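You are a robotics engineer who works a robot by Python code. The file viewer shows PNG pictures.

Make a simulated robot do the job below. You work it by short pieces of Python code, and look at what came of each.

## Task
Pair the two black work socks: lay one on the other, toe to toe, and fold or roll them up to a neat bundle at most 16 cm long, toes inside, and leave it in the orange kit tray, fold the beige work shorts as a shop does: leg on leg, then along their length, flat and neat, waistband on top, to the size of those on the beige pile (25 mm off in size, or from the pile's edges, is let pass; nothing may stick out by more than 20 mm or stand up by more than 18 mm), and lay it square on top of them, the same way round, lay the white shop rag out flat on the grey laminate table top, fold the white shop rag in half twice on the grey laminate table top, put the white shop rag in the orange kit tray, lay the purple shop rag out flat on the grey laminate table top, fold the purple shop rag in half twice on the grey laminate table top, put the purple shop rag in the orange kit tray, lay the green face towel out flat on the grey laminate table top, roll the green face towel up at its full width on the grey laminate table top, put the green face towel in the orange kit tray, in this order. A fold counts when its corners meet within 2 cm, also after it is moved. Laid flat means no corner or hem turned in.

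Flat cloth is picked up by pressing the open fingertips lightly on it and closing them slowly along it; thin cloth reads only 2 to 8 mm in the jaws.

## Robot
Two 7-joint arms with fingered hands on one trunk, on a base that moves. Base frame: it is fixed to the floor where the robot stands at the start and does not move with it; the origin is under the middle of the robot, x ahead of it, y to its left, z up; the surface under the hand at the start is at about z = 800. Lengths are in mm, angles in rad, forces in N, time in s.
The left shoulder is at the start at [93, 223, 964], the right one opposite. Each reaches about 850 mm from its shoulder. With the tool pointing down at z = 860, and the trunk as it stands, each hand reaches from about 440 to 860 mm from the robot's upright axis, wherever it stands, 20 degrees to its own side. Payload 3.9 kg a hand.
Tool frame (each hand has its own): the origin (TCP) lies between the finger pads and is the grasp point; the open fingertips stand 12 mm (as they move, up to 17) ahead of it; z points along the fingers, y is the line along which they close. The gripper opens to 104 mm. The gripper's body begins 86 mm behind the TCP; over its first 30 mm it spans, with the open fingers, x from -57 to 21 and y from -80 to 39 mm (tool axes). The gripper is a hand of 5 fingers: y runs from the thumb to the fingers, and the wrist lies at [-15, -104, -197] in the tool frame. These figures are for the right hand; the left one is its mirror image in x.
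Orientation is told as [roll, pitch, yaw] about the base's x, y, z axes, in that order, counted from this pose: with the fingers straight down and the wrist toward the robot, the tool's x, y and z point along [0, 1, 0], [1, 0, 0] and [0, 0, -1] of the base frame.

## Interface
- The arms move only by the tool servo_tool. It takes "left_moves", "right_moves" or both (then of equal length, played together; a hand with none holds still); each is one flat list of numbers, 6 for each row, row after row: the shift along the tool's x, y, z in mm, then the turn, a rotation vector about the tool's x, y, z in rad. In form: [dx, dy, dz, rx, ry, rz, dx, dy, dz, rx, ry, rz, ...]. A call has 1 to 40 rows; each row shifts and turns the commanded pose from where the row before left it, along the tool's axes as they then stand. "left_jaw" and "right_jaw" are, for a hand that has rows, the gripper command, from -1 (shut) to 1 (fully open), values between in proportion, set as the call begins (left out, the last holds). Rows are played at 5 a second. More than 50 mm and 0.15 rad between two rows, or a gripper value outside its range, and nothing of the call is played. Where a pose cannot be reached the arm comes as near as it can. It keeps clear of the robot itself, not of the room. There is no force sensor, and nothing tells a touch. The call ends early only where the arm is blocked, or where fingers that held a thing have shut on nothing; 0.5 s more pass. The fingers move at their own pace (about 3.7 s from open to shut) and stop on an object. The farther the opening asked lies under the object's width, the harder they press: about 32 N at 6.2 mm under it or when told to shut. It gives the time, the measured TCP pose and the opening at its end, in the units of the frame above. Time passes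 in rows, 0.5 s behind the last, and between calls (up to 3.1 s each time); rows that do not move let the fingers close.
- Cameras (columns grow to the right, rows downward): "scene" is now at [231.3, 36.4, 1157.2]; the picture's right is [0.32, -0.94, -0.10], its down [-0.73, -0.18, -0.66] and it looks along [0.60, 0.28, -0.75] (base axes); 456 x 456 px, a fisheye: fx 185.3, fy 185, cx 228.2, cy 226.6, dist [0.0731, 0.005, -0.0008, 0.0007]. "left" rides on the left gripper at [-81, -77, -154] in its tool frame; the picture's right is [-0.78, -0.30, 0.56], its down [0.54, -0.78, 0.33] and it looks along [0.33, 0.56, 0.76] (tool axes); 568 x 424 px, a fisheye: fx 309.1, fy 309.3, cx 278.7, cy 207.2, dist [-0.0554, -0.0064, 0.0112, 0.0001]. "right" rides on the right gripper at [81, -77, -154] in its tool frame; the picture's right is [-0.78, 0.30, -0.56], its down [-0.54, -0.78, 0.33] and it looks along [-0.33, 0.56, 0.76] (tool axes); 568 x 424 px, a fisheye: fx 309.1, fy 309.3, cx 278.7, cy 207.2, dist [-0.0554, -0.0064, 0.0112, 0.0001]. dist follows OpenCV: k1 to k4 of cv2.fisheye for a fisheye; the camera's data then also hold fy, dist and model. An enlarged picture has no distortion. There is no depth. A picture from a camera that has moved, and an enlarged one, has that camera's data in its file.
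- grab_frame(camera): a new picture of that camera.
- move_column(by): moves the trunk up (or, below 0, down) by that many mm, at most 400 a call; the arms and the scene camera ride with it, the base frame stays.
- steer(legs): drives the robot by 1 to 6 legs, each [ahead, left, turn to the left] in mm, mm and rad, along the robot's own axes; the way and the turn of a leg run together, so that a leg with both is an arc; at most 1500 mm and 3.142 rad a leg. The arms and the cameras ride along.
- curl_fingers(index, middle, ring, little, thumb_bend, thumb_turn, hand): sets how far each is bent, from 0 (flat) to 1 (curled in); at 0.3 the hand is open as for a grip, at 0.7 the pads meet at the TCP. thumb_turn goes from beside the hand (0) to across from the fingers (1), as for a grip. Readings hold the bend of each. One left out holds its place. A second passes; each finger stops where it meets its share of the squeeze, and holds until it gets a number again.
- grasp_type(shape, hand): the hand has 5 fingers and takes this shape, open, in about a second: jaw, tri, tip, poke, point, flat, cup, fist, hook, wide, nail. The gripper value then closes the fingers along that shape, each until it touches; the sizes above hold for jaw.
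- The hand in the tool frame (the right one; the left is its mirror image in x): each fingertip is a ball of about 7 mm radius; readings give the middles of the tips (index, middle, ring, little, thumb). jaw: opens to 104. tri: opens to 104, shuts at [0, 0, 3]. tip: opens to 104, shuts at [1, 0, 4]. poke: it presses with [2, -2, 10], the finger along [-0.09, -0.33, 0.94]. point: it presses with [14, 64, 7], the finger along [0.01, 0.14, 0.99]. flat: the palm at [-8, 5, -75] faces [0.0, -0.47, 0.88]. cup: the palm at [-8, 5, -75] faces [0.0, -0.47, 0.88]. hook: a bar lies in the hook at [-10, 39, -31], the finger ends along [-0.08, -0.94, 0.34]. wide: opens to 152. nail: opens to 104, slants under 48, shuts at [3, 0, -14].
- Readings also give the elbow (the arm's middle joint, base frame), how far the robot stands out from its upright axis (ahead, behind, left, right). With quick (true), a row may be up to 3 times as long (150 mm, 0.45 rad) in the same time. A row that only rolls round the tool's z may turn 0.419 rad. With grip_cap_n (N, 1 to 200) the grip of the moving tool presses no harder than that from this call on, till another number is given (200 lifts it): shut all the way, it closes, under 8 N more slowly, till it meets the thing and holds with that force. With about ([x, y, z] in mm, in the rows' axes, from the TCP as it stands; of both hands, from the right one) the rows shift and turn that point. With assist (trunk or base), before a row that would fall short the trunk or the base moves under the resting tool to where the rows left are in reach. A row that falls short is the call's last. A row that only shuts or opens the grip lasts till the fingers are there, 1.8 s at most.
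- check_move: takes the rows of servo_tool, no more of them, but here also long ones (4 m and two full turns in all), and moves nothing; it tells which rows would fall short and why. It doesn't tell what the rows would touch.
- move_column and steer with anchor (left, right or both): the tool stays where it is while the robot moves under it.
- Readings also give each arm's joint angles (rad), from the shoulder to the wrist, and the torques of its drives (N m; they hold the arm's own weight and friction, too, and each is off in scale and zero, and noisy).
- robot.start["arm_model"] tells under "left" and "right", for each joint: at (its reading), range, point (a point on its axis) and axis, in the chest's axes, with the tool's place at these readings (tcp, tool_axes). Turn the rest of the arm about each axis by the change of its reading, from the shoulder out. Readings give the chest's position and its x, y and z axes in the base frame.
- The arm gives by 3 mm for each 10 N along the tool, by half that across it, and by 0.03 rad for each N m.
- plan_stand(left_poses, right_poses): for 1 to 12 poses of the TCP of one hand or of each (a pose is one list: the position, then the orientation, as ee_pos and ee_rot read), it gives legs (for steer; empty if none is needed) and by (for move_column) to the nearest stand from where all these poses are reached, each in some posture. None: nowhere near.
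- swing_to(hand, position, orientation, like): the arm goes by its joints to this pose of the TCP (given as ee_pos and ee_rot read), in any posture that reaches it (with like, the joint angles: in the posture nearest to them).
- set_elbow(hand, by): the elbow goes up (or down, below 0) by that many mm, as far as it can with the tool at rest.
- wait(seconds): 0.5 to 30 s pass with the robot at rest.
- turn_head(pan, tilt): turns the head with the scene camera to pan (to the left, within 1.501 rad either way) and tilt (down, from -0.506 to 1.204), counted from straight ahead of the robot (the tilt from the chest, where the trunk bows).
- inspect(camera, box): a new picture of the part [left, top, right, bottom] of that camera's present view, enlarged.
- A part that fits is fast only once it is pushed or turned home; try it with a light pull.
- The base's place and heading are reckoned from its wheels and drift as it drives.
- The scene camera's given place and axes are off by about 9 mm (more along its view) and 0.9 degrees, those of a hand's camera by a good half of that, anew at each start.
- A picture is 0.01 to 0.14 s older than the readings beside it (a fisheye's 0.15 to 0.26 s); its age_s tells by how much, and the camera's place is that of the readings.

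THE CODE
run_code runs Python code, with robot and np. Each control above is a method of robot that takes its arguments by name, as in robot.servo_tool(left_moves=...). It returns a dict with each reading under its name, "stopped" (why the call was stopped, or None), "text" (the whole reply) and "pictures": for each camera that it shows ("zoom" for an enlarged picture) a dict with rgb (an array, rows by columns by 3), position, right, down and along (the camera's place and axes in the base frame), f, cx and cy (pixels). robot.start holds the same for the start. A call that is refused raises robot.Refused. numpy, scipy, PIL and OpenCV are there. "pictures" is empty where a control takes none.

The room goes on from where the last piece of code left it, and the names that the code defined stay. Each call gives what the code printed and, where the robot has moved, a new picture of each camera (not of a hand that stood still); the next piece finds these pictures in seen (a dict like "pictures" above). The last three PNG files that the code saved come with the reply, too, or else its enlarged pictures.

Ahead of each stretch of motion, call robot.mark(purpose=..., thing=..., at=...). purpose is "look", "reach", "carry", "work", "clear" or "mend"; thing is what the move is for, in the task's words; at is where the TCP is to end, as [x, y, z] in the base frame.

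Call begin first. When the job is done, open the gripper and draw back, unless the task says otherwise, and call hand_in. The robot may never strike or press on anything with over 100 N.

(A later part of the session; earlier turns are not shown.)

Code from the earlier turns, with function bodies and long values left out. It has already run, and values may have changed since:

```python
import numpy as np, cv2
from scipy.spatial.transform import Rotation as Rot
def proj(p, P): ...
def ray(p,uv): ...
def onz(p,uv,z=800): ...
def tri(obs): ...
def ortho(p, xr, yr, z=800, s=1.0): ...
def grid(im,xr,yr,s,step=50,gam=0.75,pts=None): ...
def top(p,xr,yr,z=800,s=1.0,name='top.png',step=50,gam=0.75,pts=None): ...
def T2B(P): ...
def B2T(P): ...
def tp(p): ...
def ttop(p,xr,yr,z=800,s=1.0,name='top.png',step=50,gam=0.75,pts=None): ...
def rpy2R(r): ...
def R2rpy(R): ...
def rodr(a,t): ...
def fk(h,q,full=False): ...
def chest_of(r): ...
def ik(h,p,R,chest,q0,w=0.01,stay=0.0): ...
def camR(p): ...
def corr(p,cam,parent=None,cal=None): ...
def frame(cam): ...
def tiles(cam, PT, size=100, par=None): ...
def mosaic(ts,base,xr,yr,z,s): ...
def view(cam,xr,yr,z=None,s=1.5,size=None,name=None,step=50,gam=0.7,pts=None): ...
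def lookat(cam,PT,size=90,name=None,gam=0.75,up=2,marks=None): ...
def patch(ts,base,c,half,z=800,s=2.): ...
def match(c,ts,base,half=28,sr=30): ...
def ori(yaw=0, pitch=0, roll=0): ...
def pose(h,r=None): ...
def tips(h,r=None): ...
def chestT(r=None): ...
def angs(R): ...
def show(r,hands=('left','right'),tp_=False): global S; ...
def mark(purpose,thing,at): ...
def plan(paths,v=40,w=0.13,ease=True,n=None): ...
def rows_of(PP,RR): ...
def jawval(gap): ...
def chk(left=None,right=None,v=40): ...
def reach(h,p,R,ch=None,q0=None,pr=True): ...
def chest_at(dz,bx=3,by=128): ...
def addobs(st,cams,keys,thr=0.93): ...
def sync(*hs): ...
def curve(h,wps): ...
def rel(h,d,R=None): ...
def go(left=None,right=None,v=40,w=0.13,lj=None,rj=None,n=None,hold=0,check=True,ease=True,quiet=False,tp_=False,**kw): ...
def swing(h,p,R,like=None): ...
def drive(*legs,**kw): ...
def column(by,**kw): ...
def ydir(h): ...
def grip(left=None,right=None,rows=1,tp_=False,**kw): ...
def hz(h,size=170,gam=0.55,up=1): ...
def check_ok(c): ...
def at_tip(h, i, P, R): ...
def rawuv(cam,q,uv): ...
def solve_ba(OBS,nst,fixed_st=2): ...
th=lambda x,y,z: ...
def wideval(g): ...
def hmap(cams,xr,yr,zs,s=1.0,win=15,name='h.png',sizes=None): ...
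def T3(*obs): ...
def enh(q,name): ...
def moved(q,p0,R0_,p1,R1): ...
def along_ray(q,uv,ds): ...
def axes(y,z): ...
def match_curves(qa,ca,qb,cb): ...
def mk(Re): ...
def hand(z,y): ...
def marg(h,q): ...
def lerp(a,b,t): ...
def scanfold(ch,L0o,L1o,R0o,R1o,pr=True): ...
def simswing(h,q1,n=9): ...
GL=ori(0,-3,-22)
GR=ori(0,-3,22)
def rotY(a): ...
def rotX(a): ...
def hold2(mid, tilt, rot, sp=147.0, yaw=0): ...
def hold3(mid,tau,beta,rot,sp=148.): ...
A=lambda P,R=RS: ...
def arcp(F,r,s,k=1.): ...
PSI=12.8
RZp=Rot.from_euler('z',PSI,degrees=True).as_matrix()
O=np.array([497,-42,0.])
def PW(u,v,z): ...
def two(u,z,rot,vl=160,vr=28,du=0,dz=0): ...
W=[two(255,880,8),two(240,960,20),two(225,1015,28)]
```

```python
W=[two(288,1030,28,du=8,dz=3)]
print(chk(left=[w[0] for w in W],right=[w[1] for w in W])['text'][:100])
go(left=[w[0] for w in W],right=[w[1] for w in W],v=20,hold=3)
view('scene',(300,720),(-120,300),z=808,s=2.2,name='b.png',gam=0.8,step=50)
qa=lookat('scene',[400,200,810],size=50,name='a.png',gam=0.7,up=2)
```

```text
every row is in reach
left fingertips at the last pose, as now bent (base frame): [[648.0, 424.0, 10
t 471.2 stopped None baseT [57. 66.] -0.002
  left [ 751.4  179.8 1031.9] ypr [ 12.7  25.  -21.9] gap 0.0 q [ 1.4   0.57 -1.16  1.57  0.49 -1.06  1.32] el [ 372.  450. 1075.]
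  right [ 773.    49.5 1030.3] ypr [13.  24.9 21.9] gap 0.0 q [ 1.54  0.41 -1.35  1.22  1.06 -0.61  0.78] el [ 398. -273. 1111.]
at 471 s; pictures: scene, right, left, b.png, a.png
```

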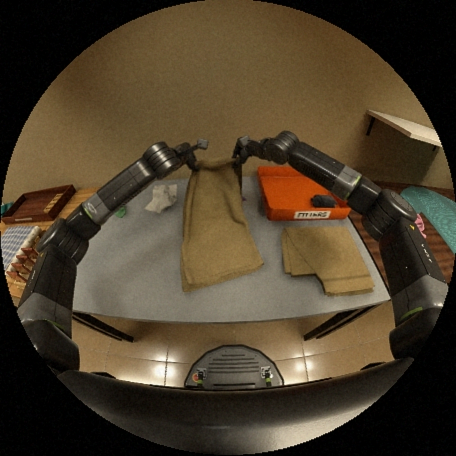

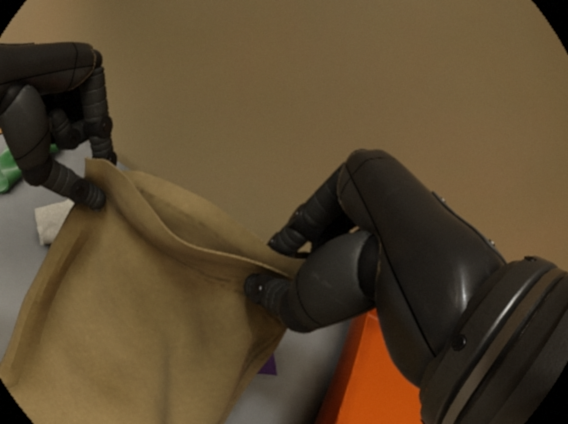

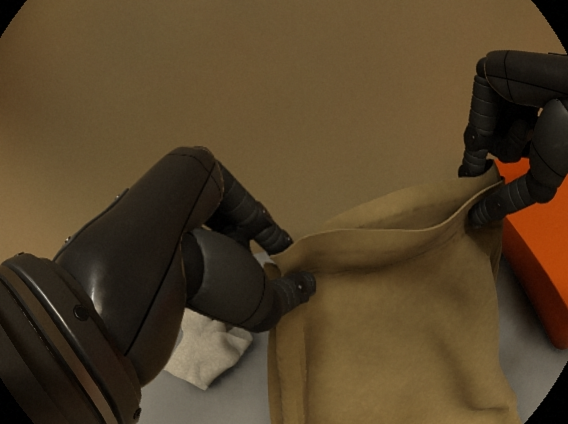

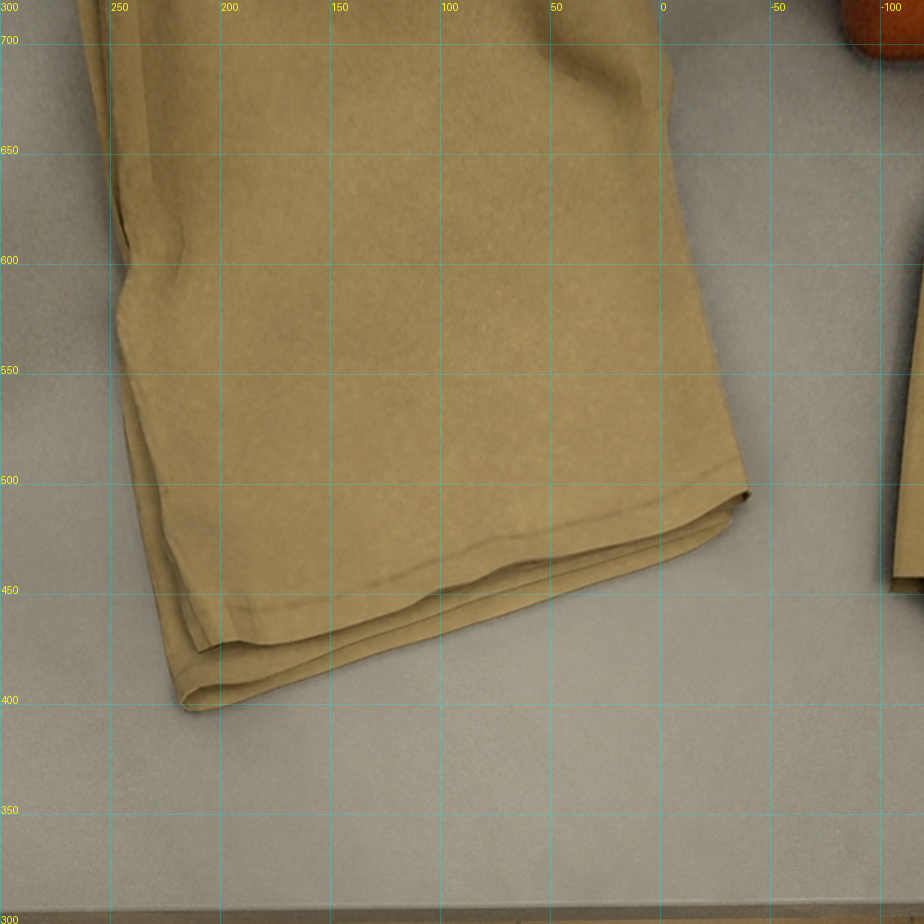

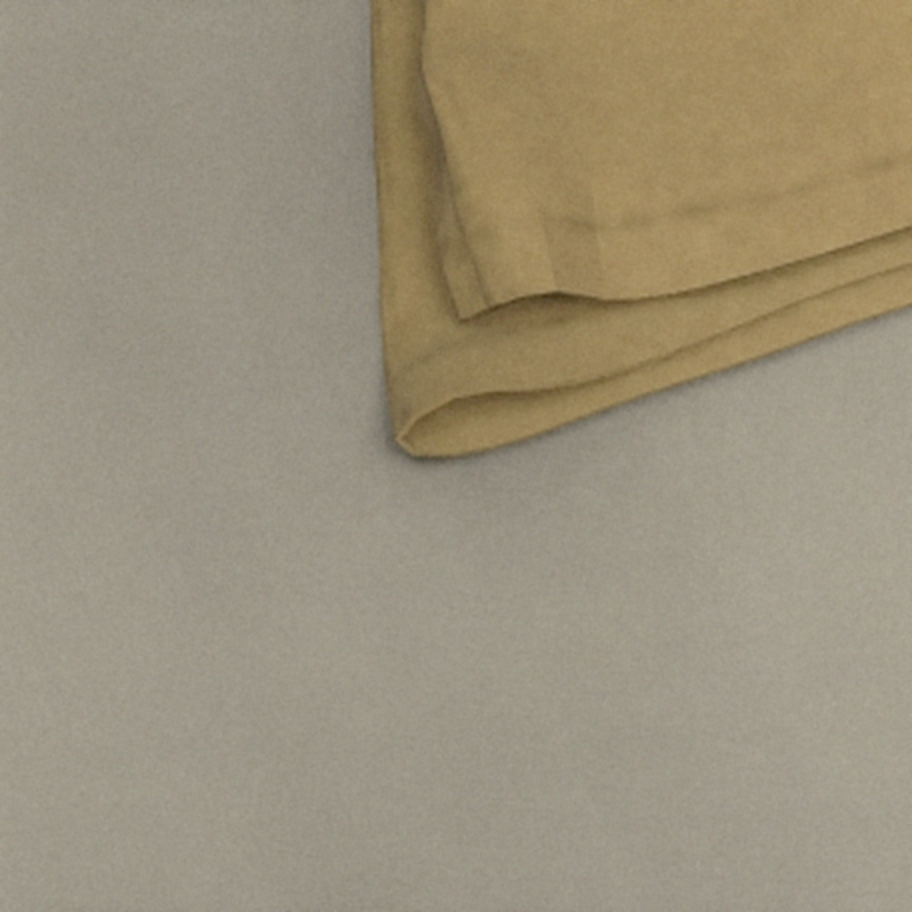

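```python
PSI=15.5; RZp=Rot.from_euler('z',PSI,degrees=True).as_matrix(); O=np.array([668,-3,0.])
W=[two(55,1024,32),two(-5,1018,36),two(-80,990,40),two(-150,935,44),two(-192,875,46),two(-202,848,46)]
print(W[-1][0][0],W[-1][1][0]); print(chk(left=[w[0] for w in W],right=[w[1] for w in W])['text'][:400])
mark('work','beige work shorts',W[-1][0][0])
go(left=[w[0] for w in W],right=[w[1] for w in W],v=24,hold=3)
view('scene',(300,760),(-120,300),z=815,s=2.1,name='b.png',gam=0.8,step=50)
qa=lookat('left',[560,150,820],size=330,name='a.png',gam=0.6,up=2)
qb=lookat('right',[560,100,820],size=330,name='c.png',gam=0.6,up=2)
```

```text
[430.59  97.2  848.  ] [465.86 -30.   848.  ]
every row is in reach
left fingertips at the last pose, as now bent (base frame): [[376.0, 238.0, 847.0], [325.0, 241.0, 883.0], [314.0, 256.0, 883.0], [306.0, 266.0, 881.0], [366.0, 230.0, 836.0]]
right fingertips at the last pose, as now bent (base frame): [[448.0, 134.0, 846.0], [436.0, 86.0, 884.0], [446.0, 70.0, 883.0], [452.0, 59.0, 882.0], [438.0, 128.0, 835.0]]
t 476.6 stopped None baseT [57. 66.] -0.002
  left [432.1  96.4 847.6] ypr [ 15.5  42.9 -22.1] gap 0.0 q [ 0.66  0.5  -1.66  2.26 -0.9  -1.71  1.76] el [258. 430. 889.]
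  right [466.6 -29.7 847.8] ypr [15.5 42.8 22.1] gap 0.0 q [ 0.24  0.97 -0.91  2.25 -0.71 -0.46  1.74] el [ 138. -419.  944.]
at 477 s; pictures: scene, right, left, b.png, a.png, c.png
```

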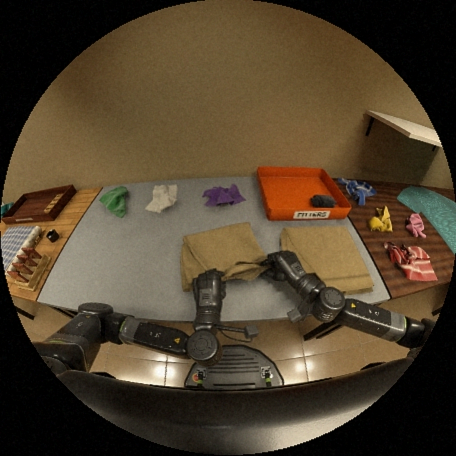

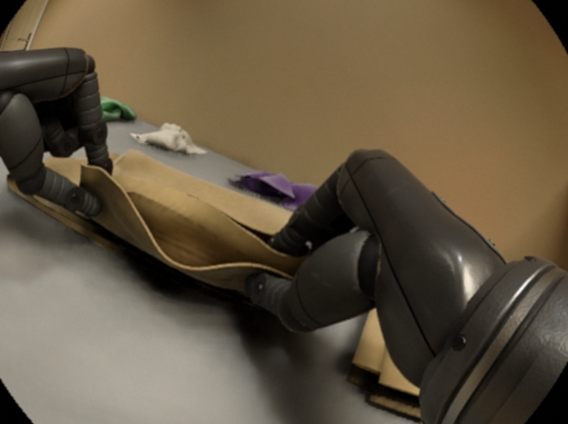

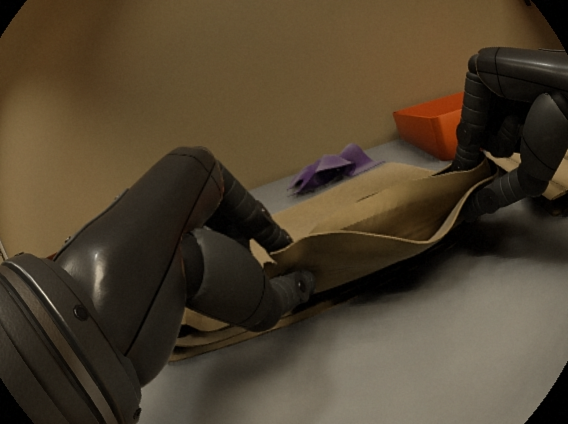

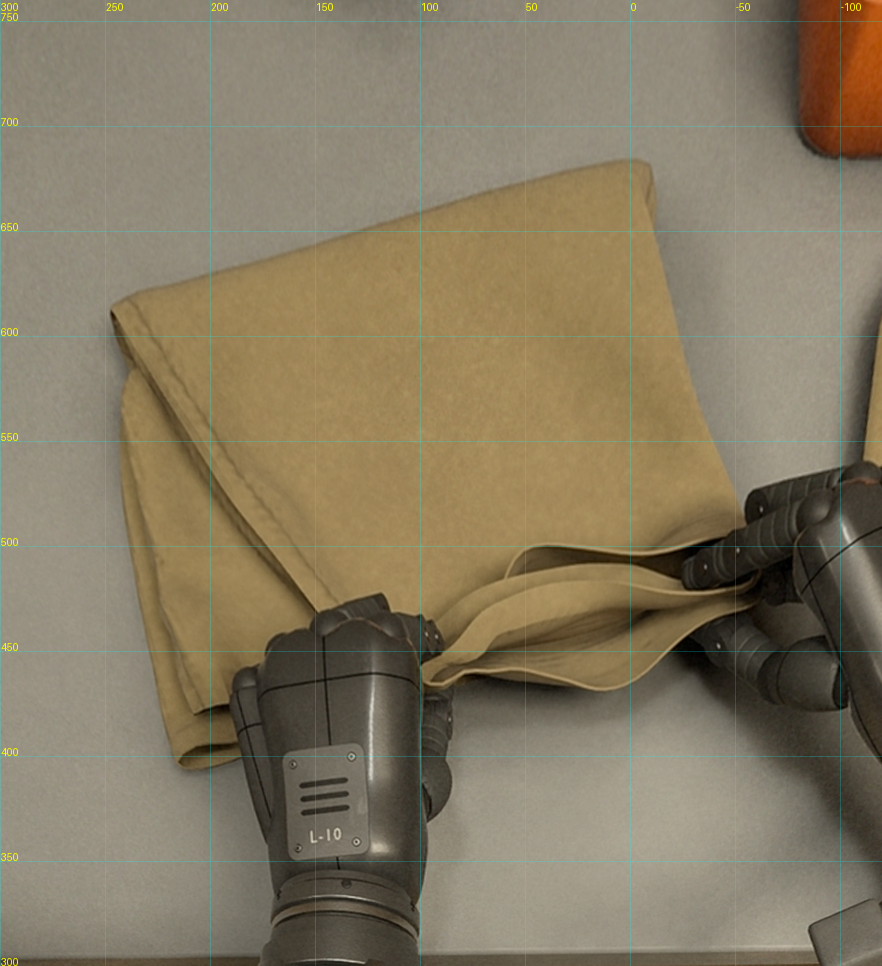

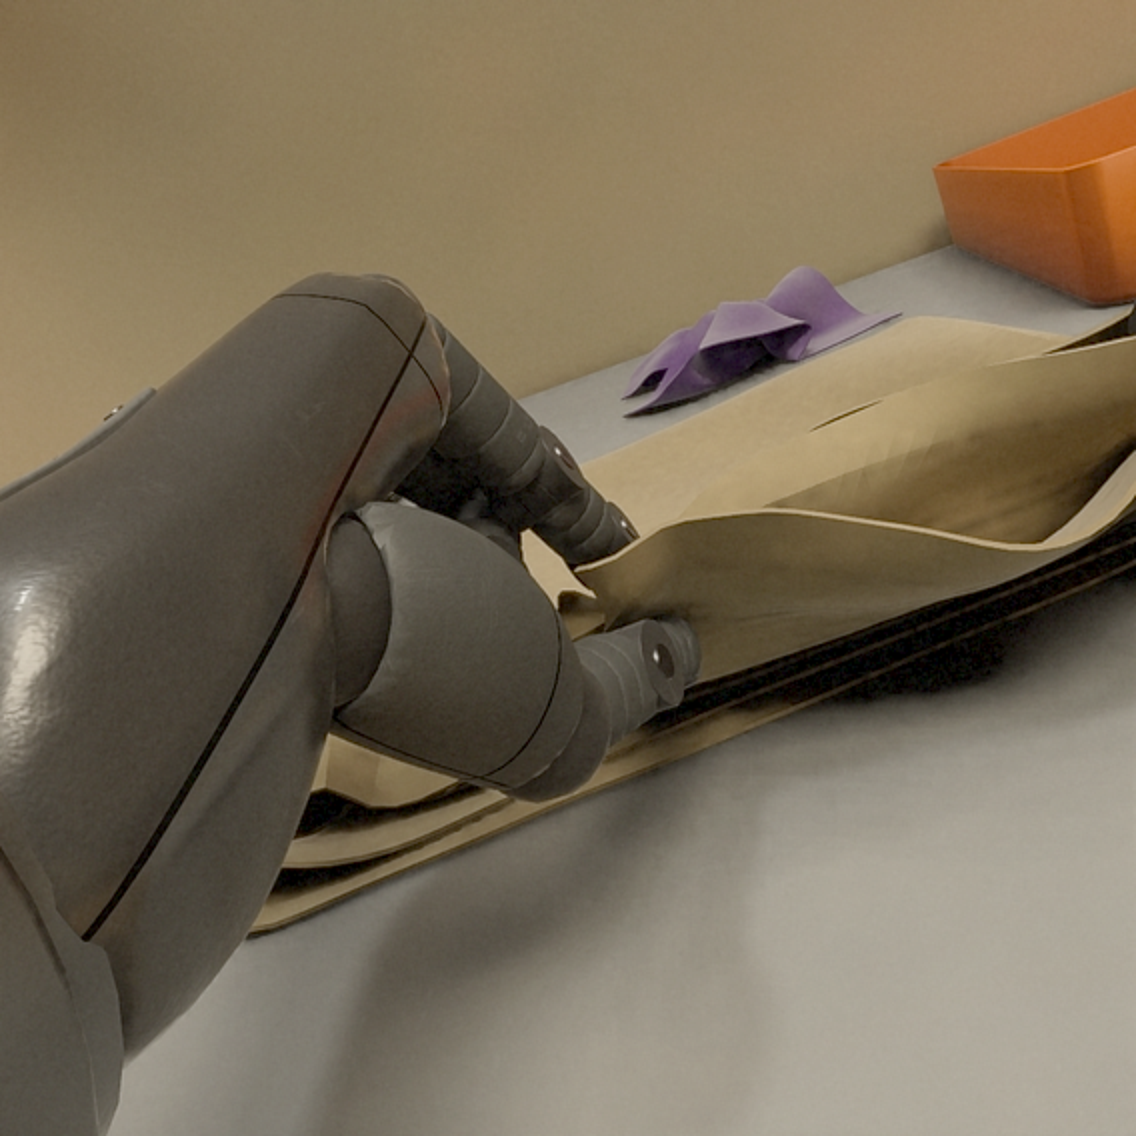

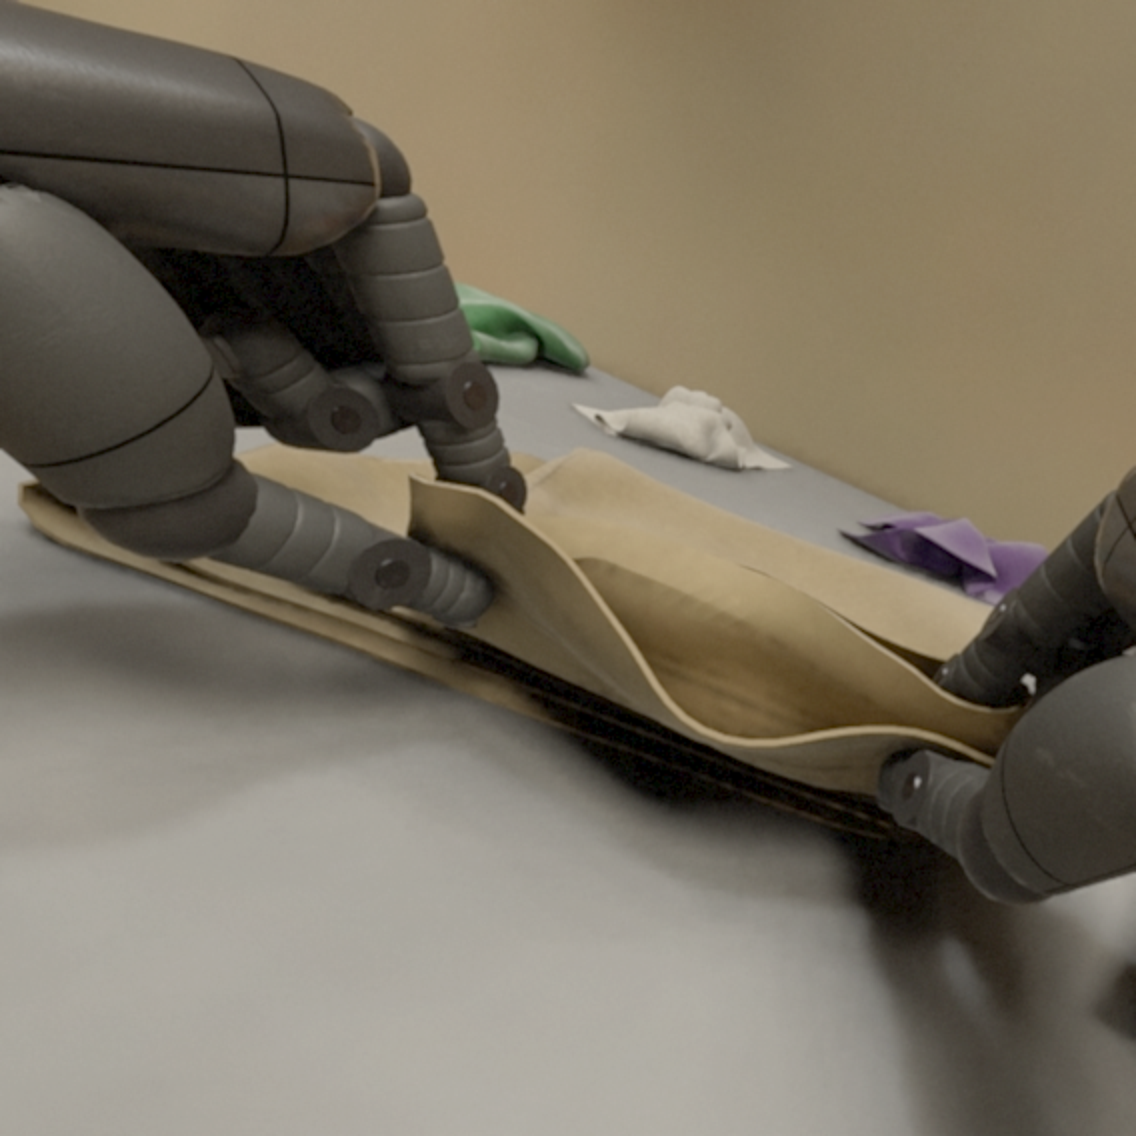

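```python
W=[two(-211,829,44)]
go(left=[w[0] for w in W],right=[w[1] for w in W],v=12)
mark('clear','beige work shorts',two(-240,900,25)[0][0])
W=[two(-212,833,40)]
go(left=[w[0] for w in W],right=[w[1] for w in W],n=2,hold=4,lj=jawval(30),rj=jawval(30))
W=[two(-240,836,32),two(-262,850,25),two(-240,905,15)]
print(chk(left=[w[0] for w in W],right=[w[1] for w in W])['text'][:400])
go(left=[w[0] for w in W],right=[w[1] for w in W],v=22)
W=[two(-40,935,5,vl=250,vr=10)]
go(left=[w[0] for w in W],right=[w[1] for w in W],v=40,hold=3)
view('scene',(300,760),(-120,300),z=818,s=2.1,name='b.png',gam=0.8,step=50)
```

```text
t 477.7 stopped None baseT [57. 66.] -0.002
  left [423.2  94.4 828.8] ypr [ 15.4  41.1 -21.9] gap 0.0 q [ 0.62  0.5  -1.67  2.23 -0.91 -1.7   1.78] el [248. 428. 883.]
  right [458.3 -32.1 829.3] ypr [15.5 41.  22.2] gap 0.0 q [ 0.2   0.97 -0.9   2.23 -0.74 -0.45  1.75] el [ 129. -418.  941.]
t 479.4 stopped None baseT [57. 66.] -0.002
  left [422.7  94.  832.3] ypr [ 15.2  37.1 -21.6] gap 31.6 q [ 0.63  0.5  -1.62  2.27 -0.82 -1.7   1.76] el [250. 428. 884.]
  right [457.1 -32.6 832.8] ypr [15.7 37.  21.8] gap 19.2 q [ 0.31  1.01 -0.99  2.27 -0.55 -0.52  1.66] el [ 147. -426.  956.]
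left hand would fall short: row 4, 5 (row 4: joint 4 at its end (1 is at the shoulder); short by 9.0 mm and 0.035 rad; the last pose is in reach with the trunk moved by 50.0 mm; with assist the robot looks for a place from which the rows are in reach)
left fingertips at the last pose, as now bent (base frame): [[361.0, 228.0, 905.0], [317.0, 230.0, 943.0], [304.0, 243.0, 944.0], [295.0, 253.0, 946
CHECK: left hand would fall short: row 6, 7 (row 6: joint 4 at its end (1 is at the shoulder); short by 22.0 mm and 0.052 rad; the last pose is in reach with the trunk moved by 50.0 mm; with assist the robot looks for a place from which the rows are in reach)
left fingertips at the last pose, as now bent (base frame): [[361.0, 228.0, 905.0], [317.0, 230.0, 943.0], [304.0, 243.0, 944.0], [295.0, 253.0, 946.0], [325.0, 203.0, 897.0]]
right fingertips at the last pose, as now bent (base frame): [[429.0, 121.0, 907.0], [423.0, 79.0, 950.0], [431.0, 63.0, 951.0], [437.0, 52.0, 951.0], [414.0, 108.0, 904.0]]
Traceback (most recent call last):
  File "code155", line 8, in <module>
    go(left=[w[0] for w in W],right=[w[1] for w in W],v=22)
    ~~^^^^^^^^^^^^^^^^^^^^^^^^^^^^^^^^^^^^^^^^^^^^^^^^^^^^^
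RuntimeError: not reachable
at 480 s; pictures: scene, right, left
```

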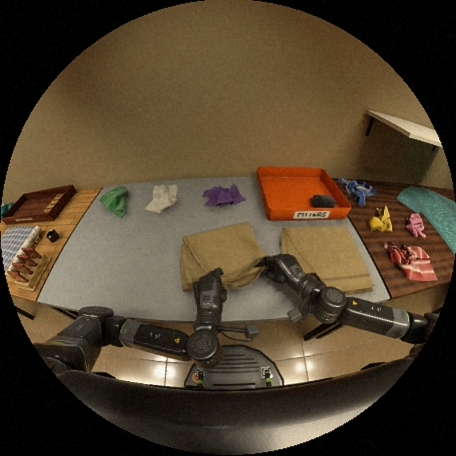

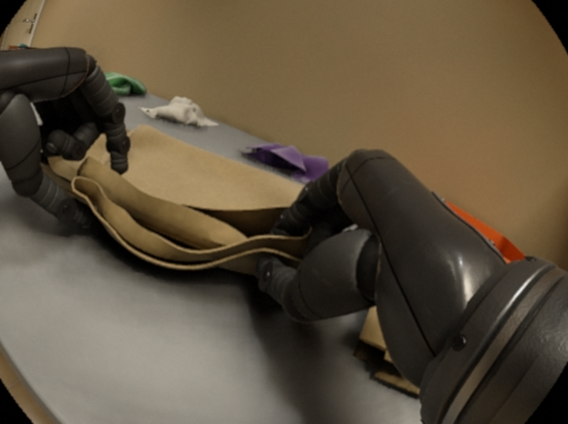

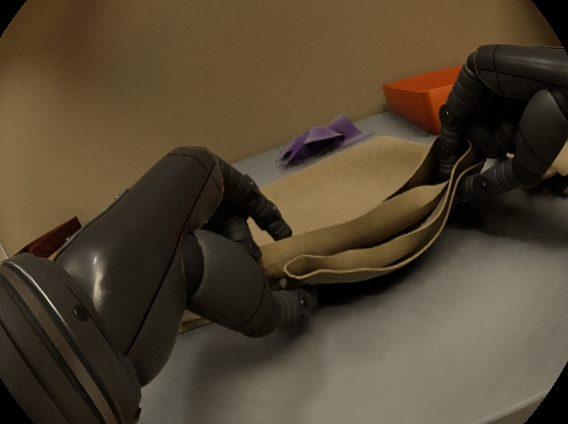

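```python
W=[two(-214,840,40)]
go(left=[w[0] for w in W],right=[w[1] for w in W],n=2,hold=2,lj=jawval(46),rj=jawval(46))
drive([-58,-16,0])
W=[two(-255,890,30),two(-140,930,15,vl=205,vr=20),two(-30,925,3,vl=235,vr=25)]
print(chk(left=[w[0] for w in W],right=[w[1] for w in W])['text'][:200])
mark('reach','beige work shorts',W[-1][0][0])
go(left=[w[0] for w in W],right=[w[1] for w in W],v=40,hold=3)
view('scene',(300,760),(-120,300),z=818,s=2.1,name='b.png',gam=0.8,step=50)
```

```text
t 481.0 stopped None baseT [57. 66.] -0.002
  left [421.   93.7 839. ] ypr [ 15.3  37.1 -21.6] gap 43.9 q [ 0.65  0.49 -1.63  2.3  -0.81 -1.73  1.74] el [255. 426. 884.]
  right [455.3 -32.6 839.1] ypr [15.7 36.9 21.9] gap 42.9 q [ 0.33  1.03 -0.99  2.29 -0.52 -0.53  1.65] el [ 148. -429.  960.]
t 482.7 stopped None baseT [ 8. 53.] -0.003
  left [362.6  77.1 839. ] ypr [ 15.2  37.1 -21.6] gap 43.9 q [ 0.65  0.49 -1.63  2.3  -0.81 -1.73  1.74] el [197. 409. 884.]
  right [397.4 -49.2 839.7] ypr [15.7 36.9 21.8] gap 45.2 q [ 0.33  1.03 -0.99  2.29 -0.52 -0.53  1.65] el [  90. -446.  960.]
every row is in reach
left fingertips at the last pose, as now bent (base frame): [[493.0, 416.0, 921.0], [450.0, 418.0, 965.0], [436.0, 431.0, 966.0], [428.0, 441.0, 969.0], [444.0, 381.0, 922.0]]
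ri
t 486.1 stopped None baseT [ 8. 53.] -0.003
  left [575.9 215.2 924.7] ypr [ 15.3  -0.1 -22.3] gap 43.9 q [ 1.02  0.72 -0.82  1.83  0.74 -1.36  1.22] el [252. 476. 996.]
  right [632.9  12.4 925.2] ypr [15.7  0.1 22. ] gap 44.5 q [ 1.4   0.46 -1.26  1.3   1.26 -0.97  0.66] el [ 329. -302. 1069.]
at 486 s; pictures: scene, right, left, b.png
```

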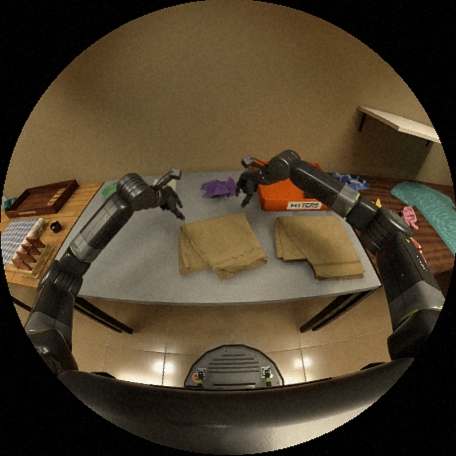

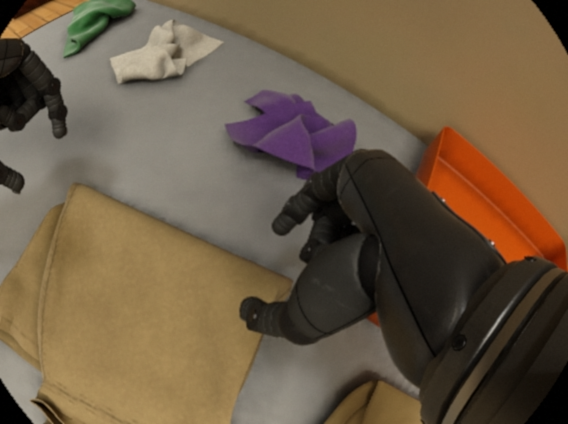

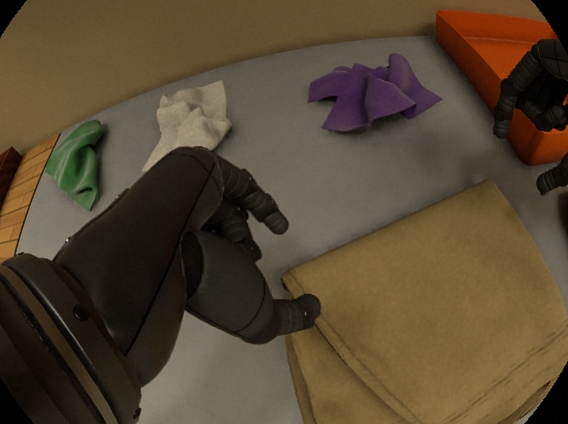

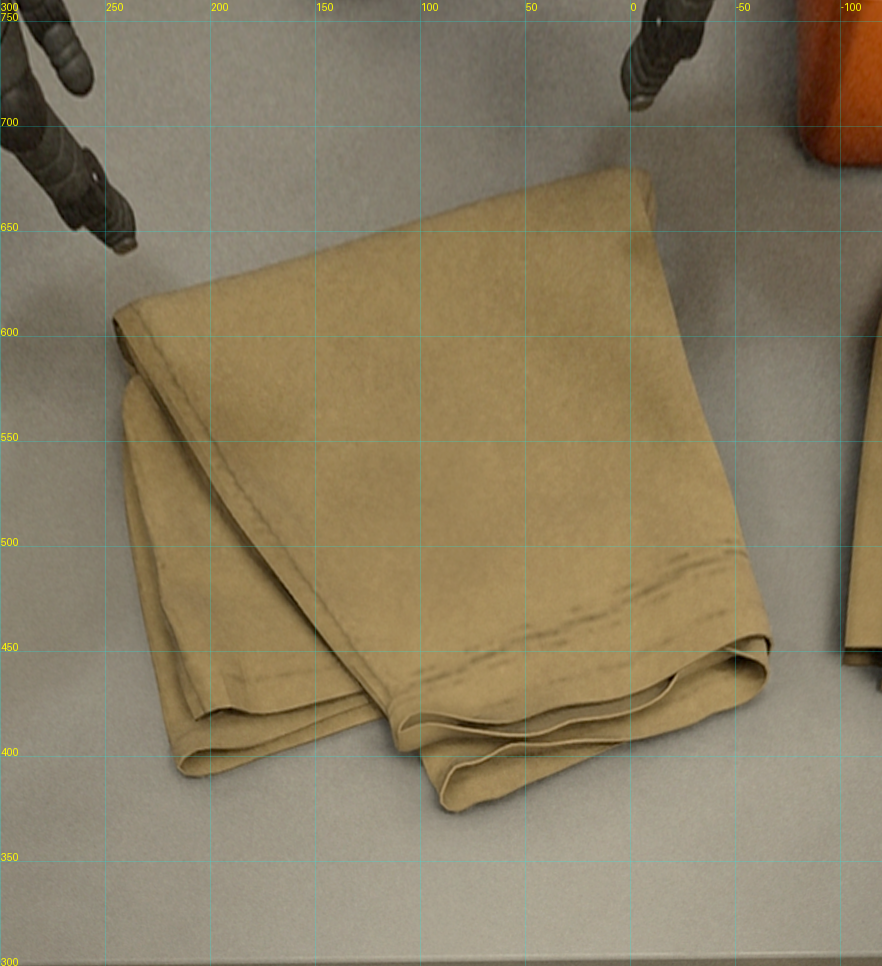

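```python
Z,C=hmap(['left','right'],(360,720),(-90,270),list(range(800,856,2)),s=1.5,win=16,name='h.png',sizes={'left':150,'right':150})
view('scene',(320,700),(-460,-70),z=828,s=2.4,name='b.png',gam=0.8,step=50,size=60)
qa=lookat('scene',[420,30,815],size=76,name='a.png',gam=0.7,up=2)
```

```text
at 486 s; pictures: h.png, b.png, a.png
```

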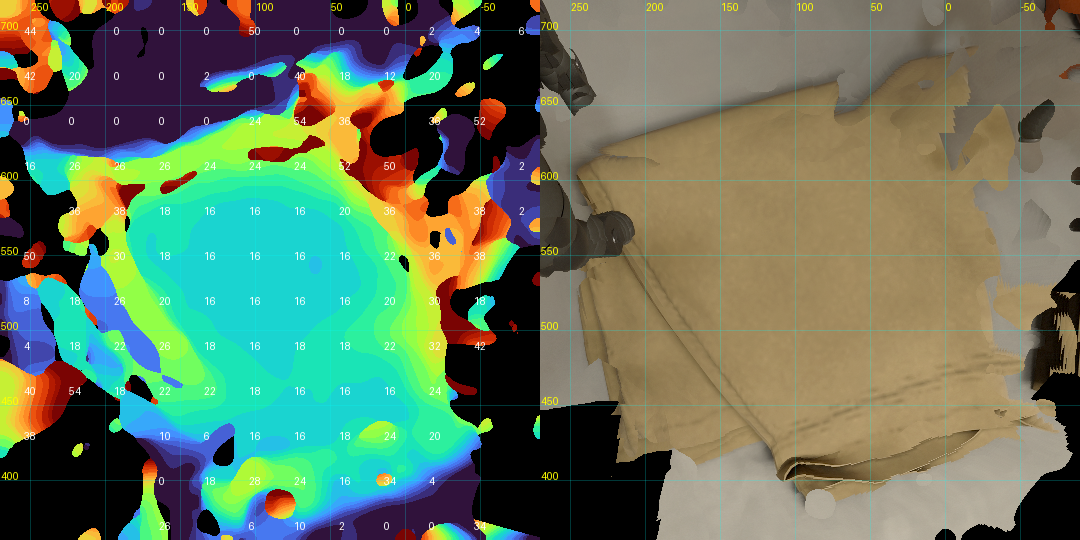

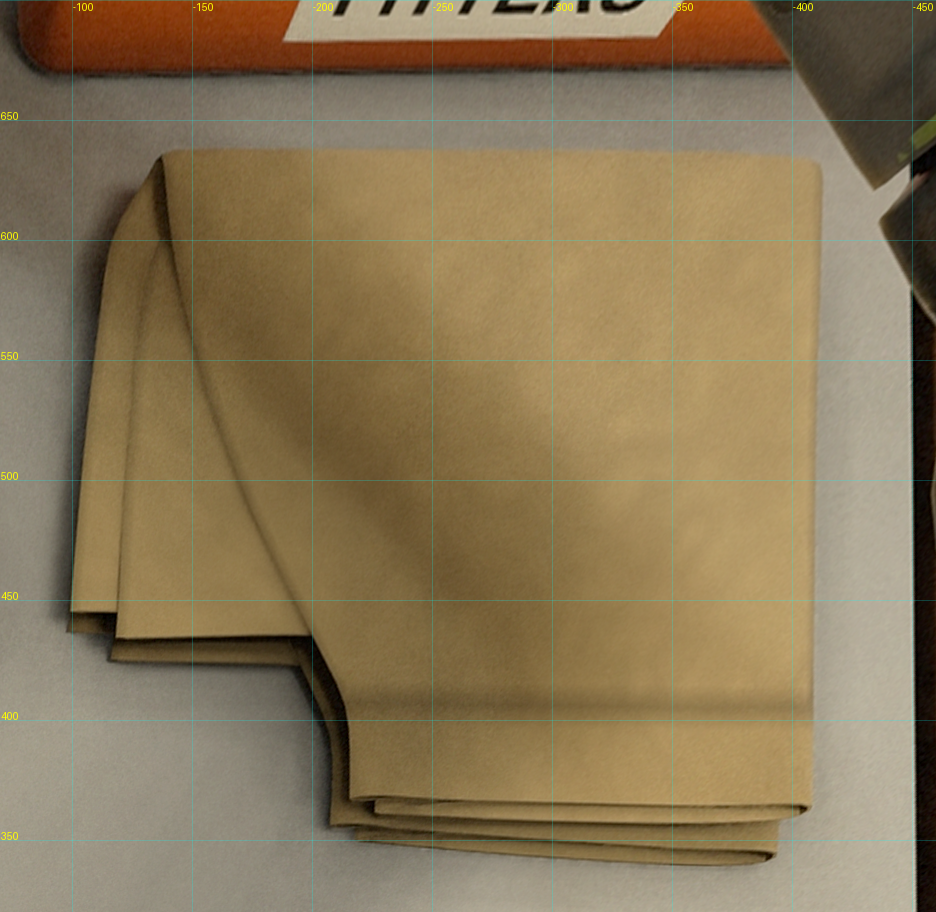

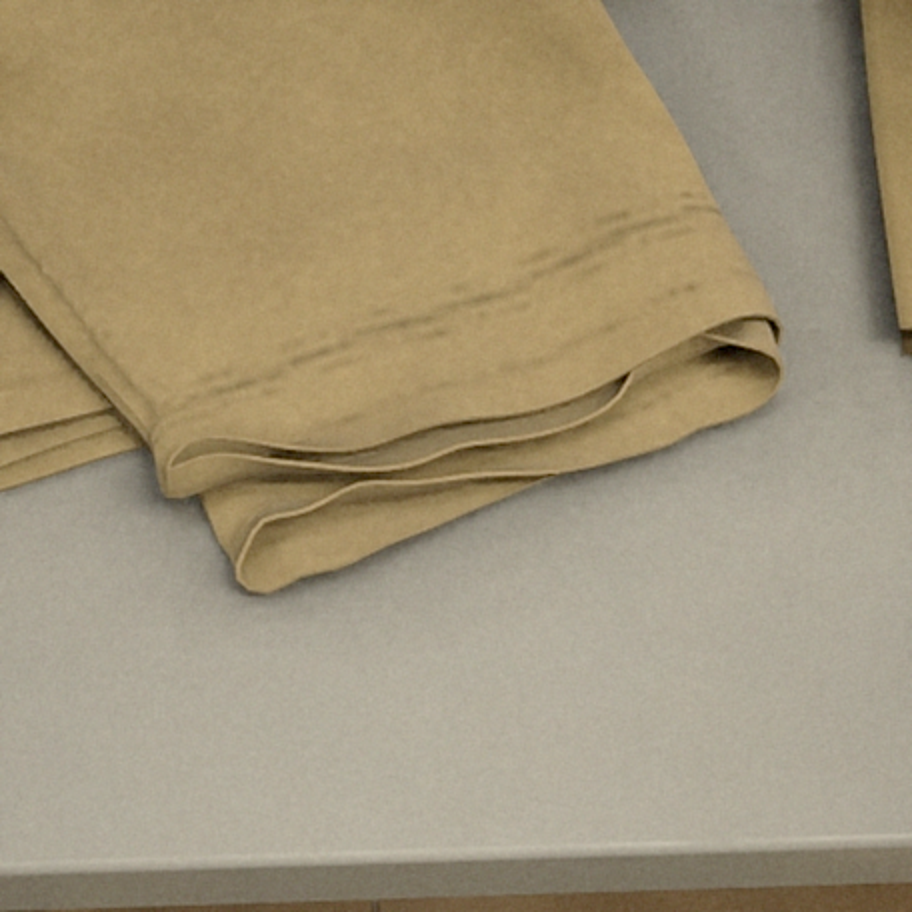

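```python
W=[two(-10,870,-5,vl=225,vr=30),two(-9,815,-5,vl=225,vr=30)]
print(W[-1][0][0],W[-1][1][0]); print(chk(left=[w[0] for w in W],right=[w[1] for w in W])['text'][:100])
mark('reach','beige work shorts',W[-1][0][0])
go(left=[w[0] for w in W],right=[w[1] for w in W],v=22,lj=jawval(42),rj=jawval(42),hold=1,tp_=True)
qa=lookat('left',[640,120,810],size=400,name='a.png',gam=0.6,up=2)
qb=lookat('right',[630,130,810],size=400,name='b.png',gam=0.6,up=2)
```

```text
[599.2  211.41 815.  ] [651.31  23.5  815.  ]
every row is in reach
left fingertips at the last pose, as now bent (base frame): [[515.0, 419.0, 80
t 487.9 stopped None baseT [ 8. 53.] -0.003
  left [598.1 211.5 815.9] ypr [ 15.4  -8.1 -22.2] gap 42.5 q [ 0.92  0.61 -0.86  1.54  0.74 -1.19  1.12] el [252. 447. 962.]
    tips [[0.8, 28.4, 3.5], [8.2, -4.9, -46.8], [25.0, -6.5, -54.7], [35.5, -8.0, -62.2], [0.2, -29.4, 3.4]] bend [0.54, 0.93, 0.95, 0.96, 0.54, 1.0] tq [12.99, 1.76, 3.96, 3.72, -0.21, 0.63, -0.16]
  right [650.9  23.6 817. ] ypr [15.8 -7.9 22.1] gap 40.8 q [ 1.3   0.26 -1.29  0.9   1.36 -0.91  0.42] el [ 339. -239. 1034.]
    tips [[-0.1, 28.4, 4.2], [-9.0, -2.7, -46.8], [-25.2, -7.2, -56.9], [-35.7, -8.5, -62.1], [1.0, -30.3, 3.3]] bend [0.53, 0.93, 0.95, 0.96, 0.53, 1.0] tq [15.95, -0.9, 2.36, 1.72, 0.01, 0.4, 0.07]
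at 488 s; pictures: scene, right, left, a.png, b.png
```

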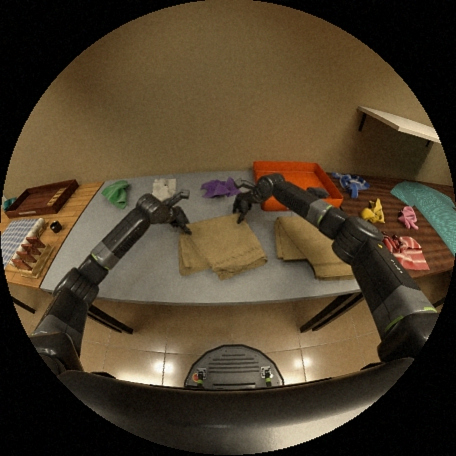

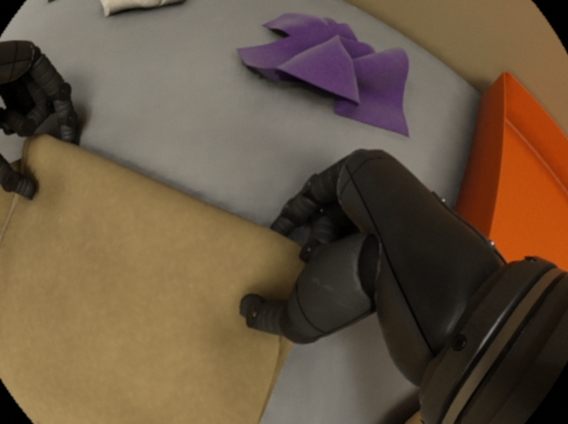

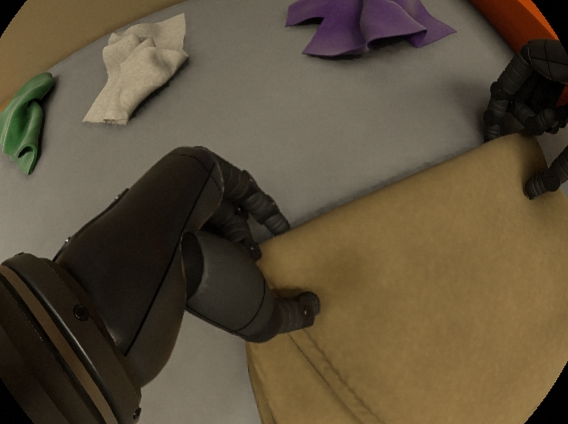

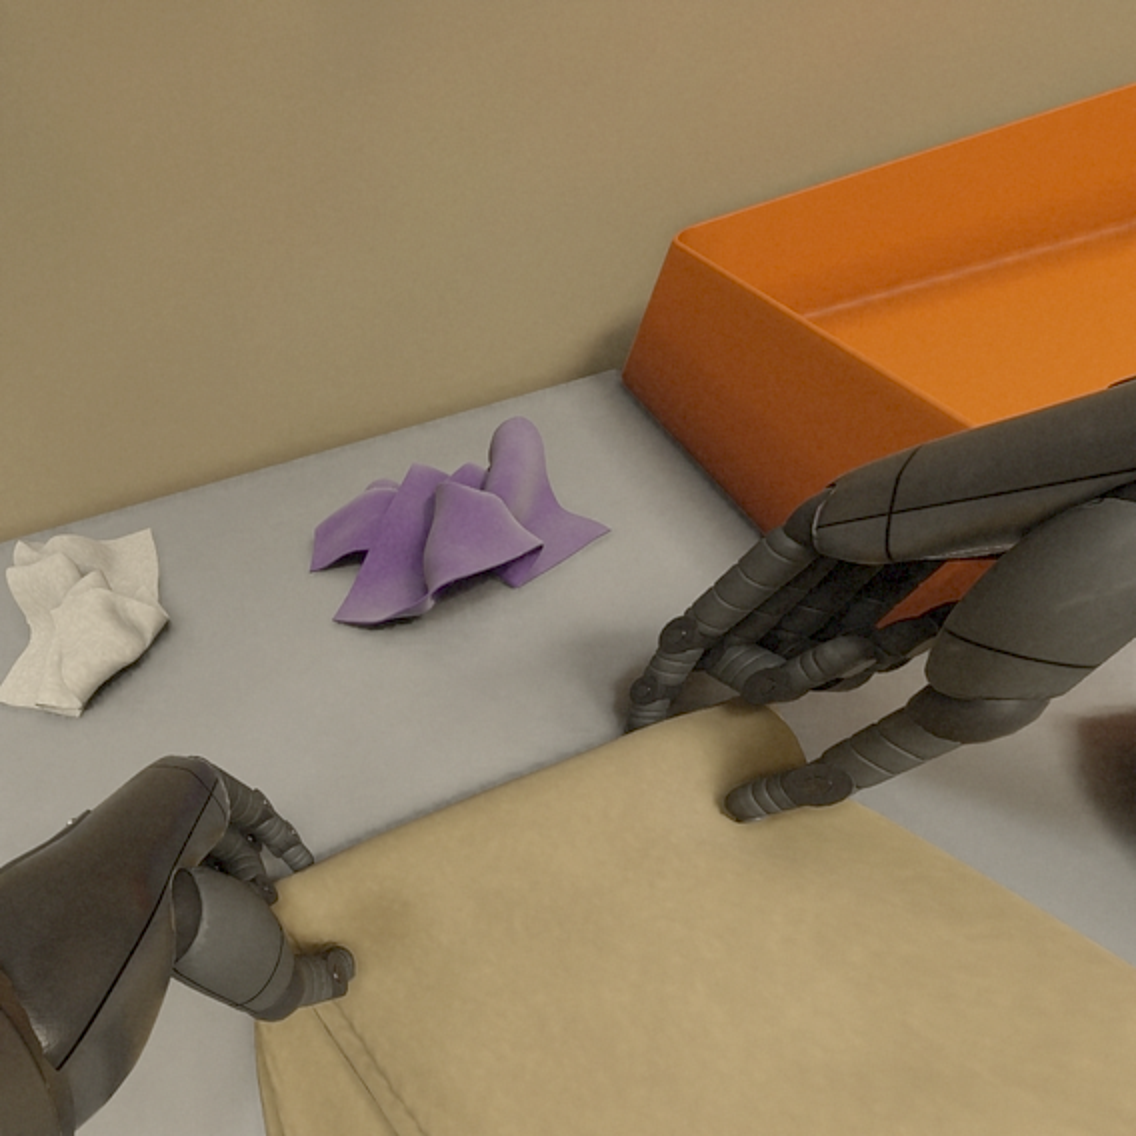

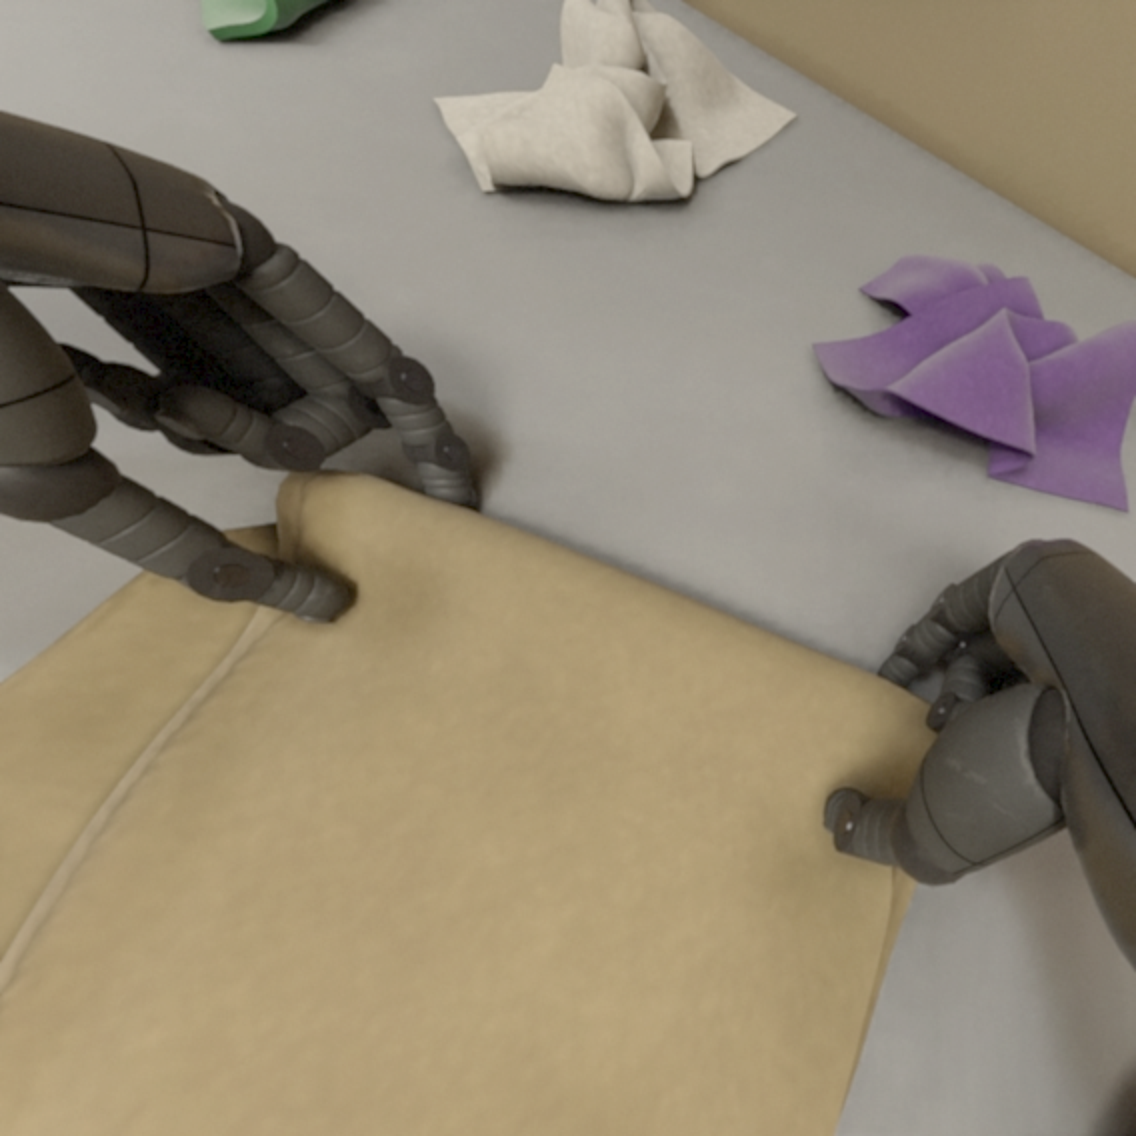

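```python
mark('carry','beige work shorts',two(-35,915,0,vl=225,vr=30)[0][0])
go(left=[rel('left',[0,0,-2])],right=[rel('right',[0,0,-2])],n=2,lj=-1,rj=-1,hold=9,grip_cap_n=26,tp_=True)
W=[two(-16,860,-2,vl=226,vr=29),two(-38,915,3,vl=226,vr=29)]
go(left=[w[0] for w in W],right=[w[1] for w in W],v=18,hold=3)
qa=lookat('left',[560,160,870],size=400,name='a.png',gam=0.6,up=2)
qb=lookat('right',[560,130,870],size=400,name='b.png',gam=0.6,up=2)
```

```text
t 492.4 stopped None baseT [ 8. 53.] -0.003
  left [599.3 210.3 815.5] ypr [ 15.4  -8.1 -22.4] gap 2.5 q [ 0.92  0.61 -0.86  1.54  0.74 -1.18  1.11] el [253. 446. 961.]
    tips [[-1.9, 1.6, 2.1], [7.5, -2.3, -59.2], [25.6, -4.9, -65.1], [37.3, -4.8, -70.0], [-0.4, -17.0, 1.8]] bend [0.71, 1.0, 1.0, 1.0, 0.61, 1.0] tq [11.95, 3.38, 3.68, 2.73, -0.64, -0.29, -0.38]
  right [651.5  23.6 816.4] ypr [15.8 -8.  22.2] gap 0.8 q [ 1.3   0.26 -1.29  0.89  1.36 -0.91  0.42] el [ 339. -238. 1033.]
    tips [[3.7, 0.2, 3.4], [-8.3, -2.0, -59.1], [-24.4, -3.2, -66.2], [-36.0, -4.5, -71.1], [2.1, -18.7, 1.9]] bend [0.71, 1.0, 1.0, 1.0, 0.6, 1.0] tq [15.12, -0.1, 1.28, 1.76, -0.17, -0.02, 0.01]
    left stands off its aim by [ 0.1 -1.1  2.5]
    right stands off its aim by [0.2 0.1 3.4]
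t 494.7 stopped None baseT [ 8. 53.] -0.003
  left [570.1 204.5 914.6] ypr [ 15.6  -0.4 -21.9] gap 2.5 q [ 1.    0.69 -0.83  1.85  0.7  -1.38  1.25] el [253. 470. 988.]
  right [623.4  13.9 915.1] ypr [15.4 -0.  22. ] gap 0.2 q [ 1.39  0.48 -1.28  1.35  1.23 -0.95  0.71] el [ 325. -308. 1065.]
at 495 s; pictures: scene, right, left, a.png, b.png
```

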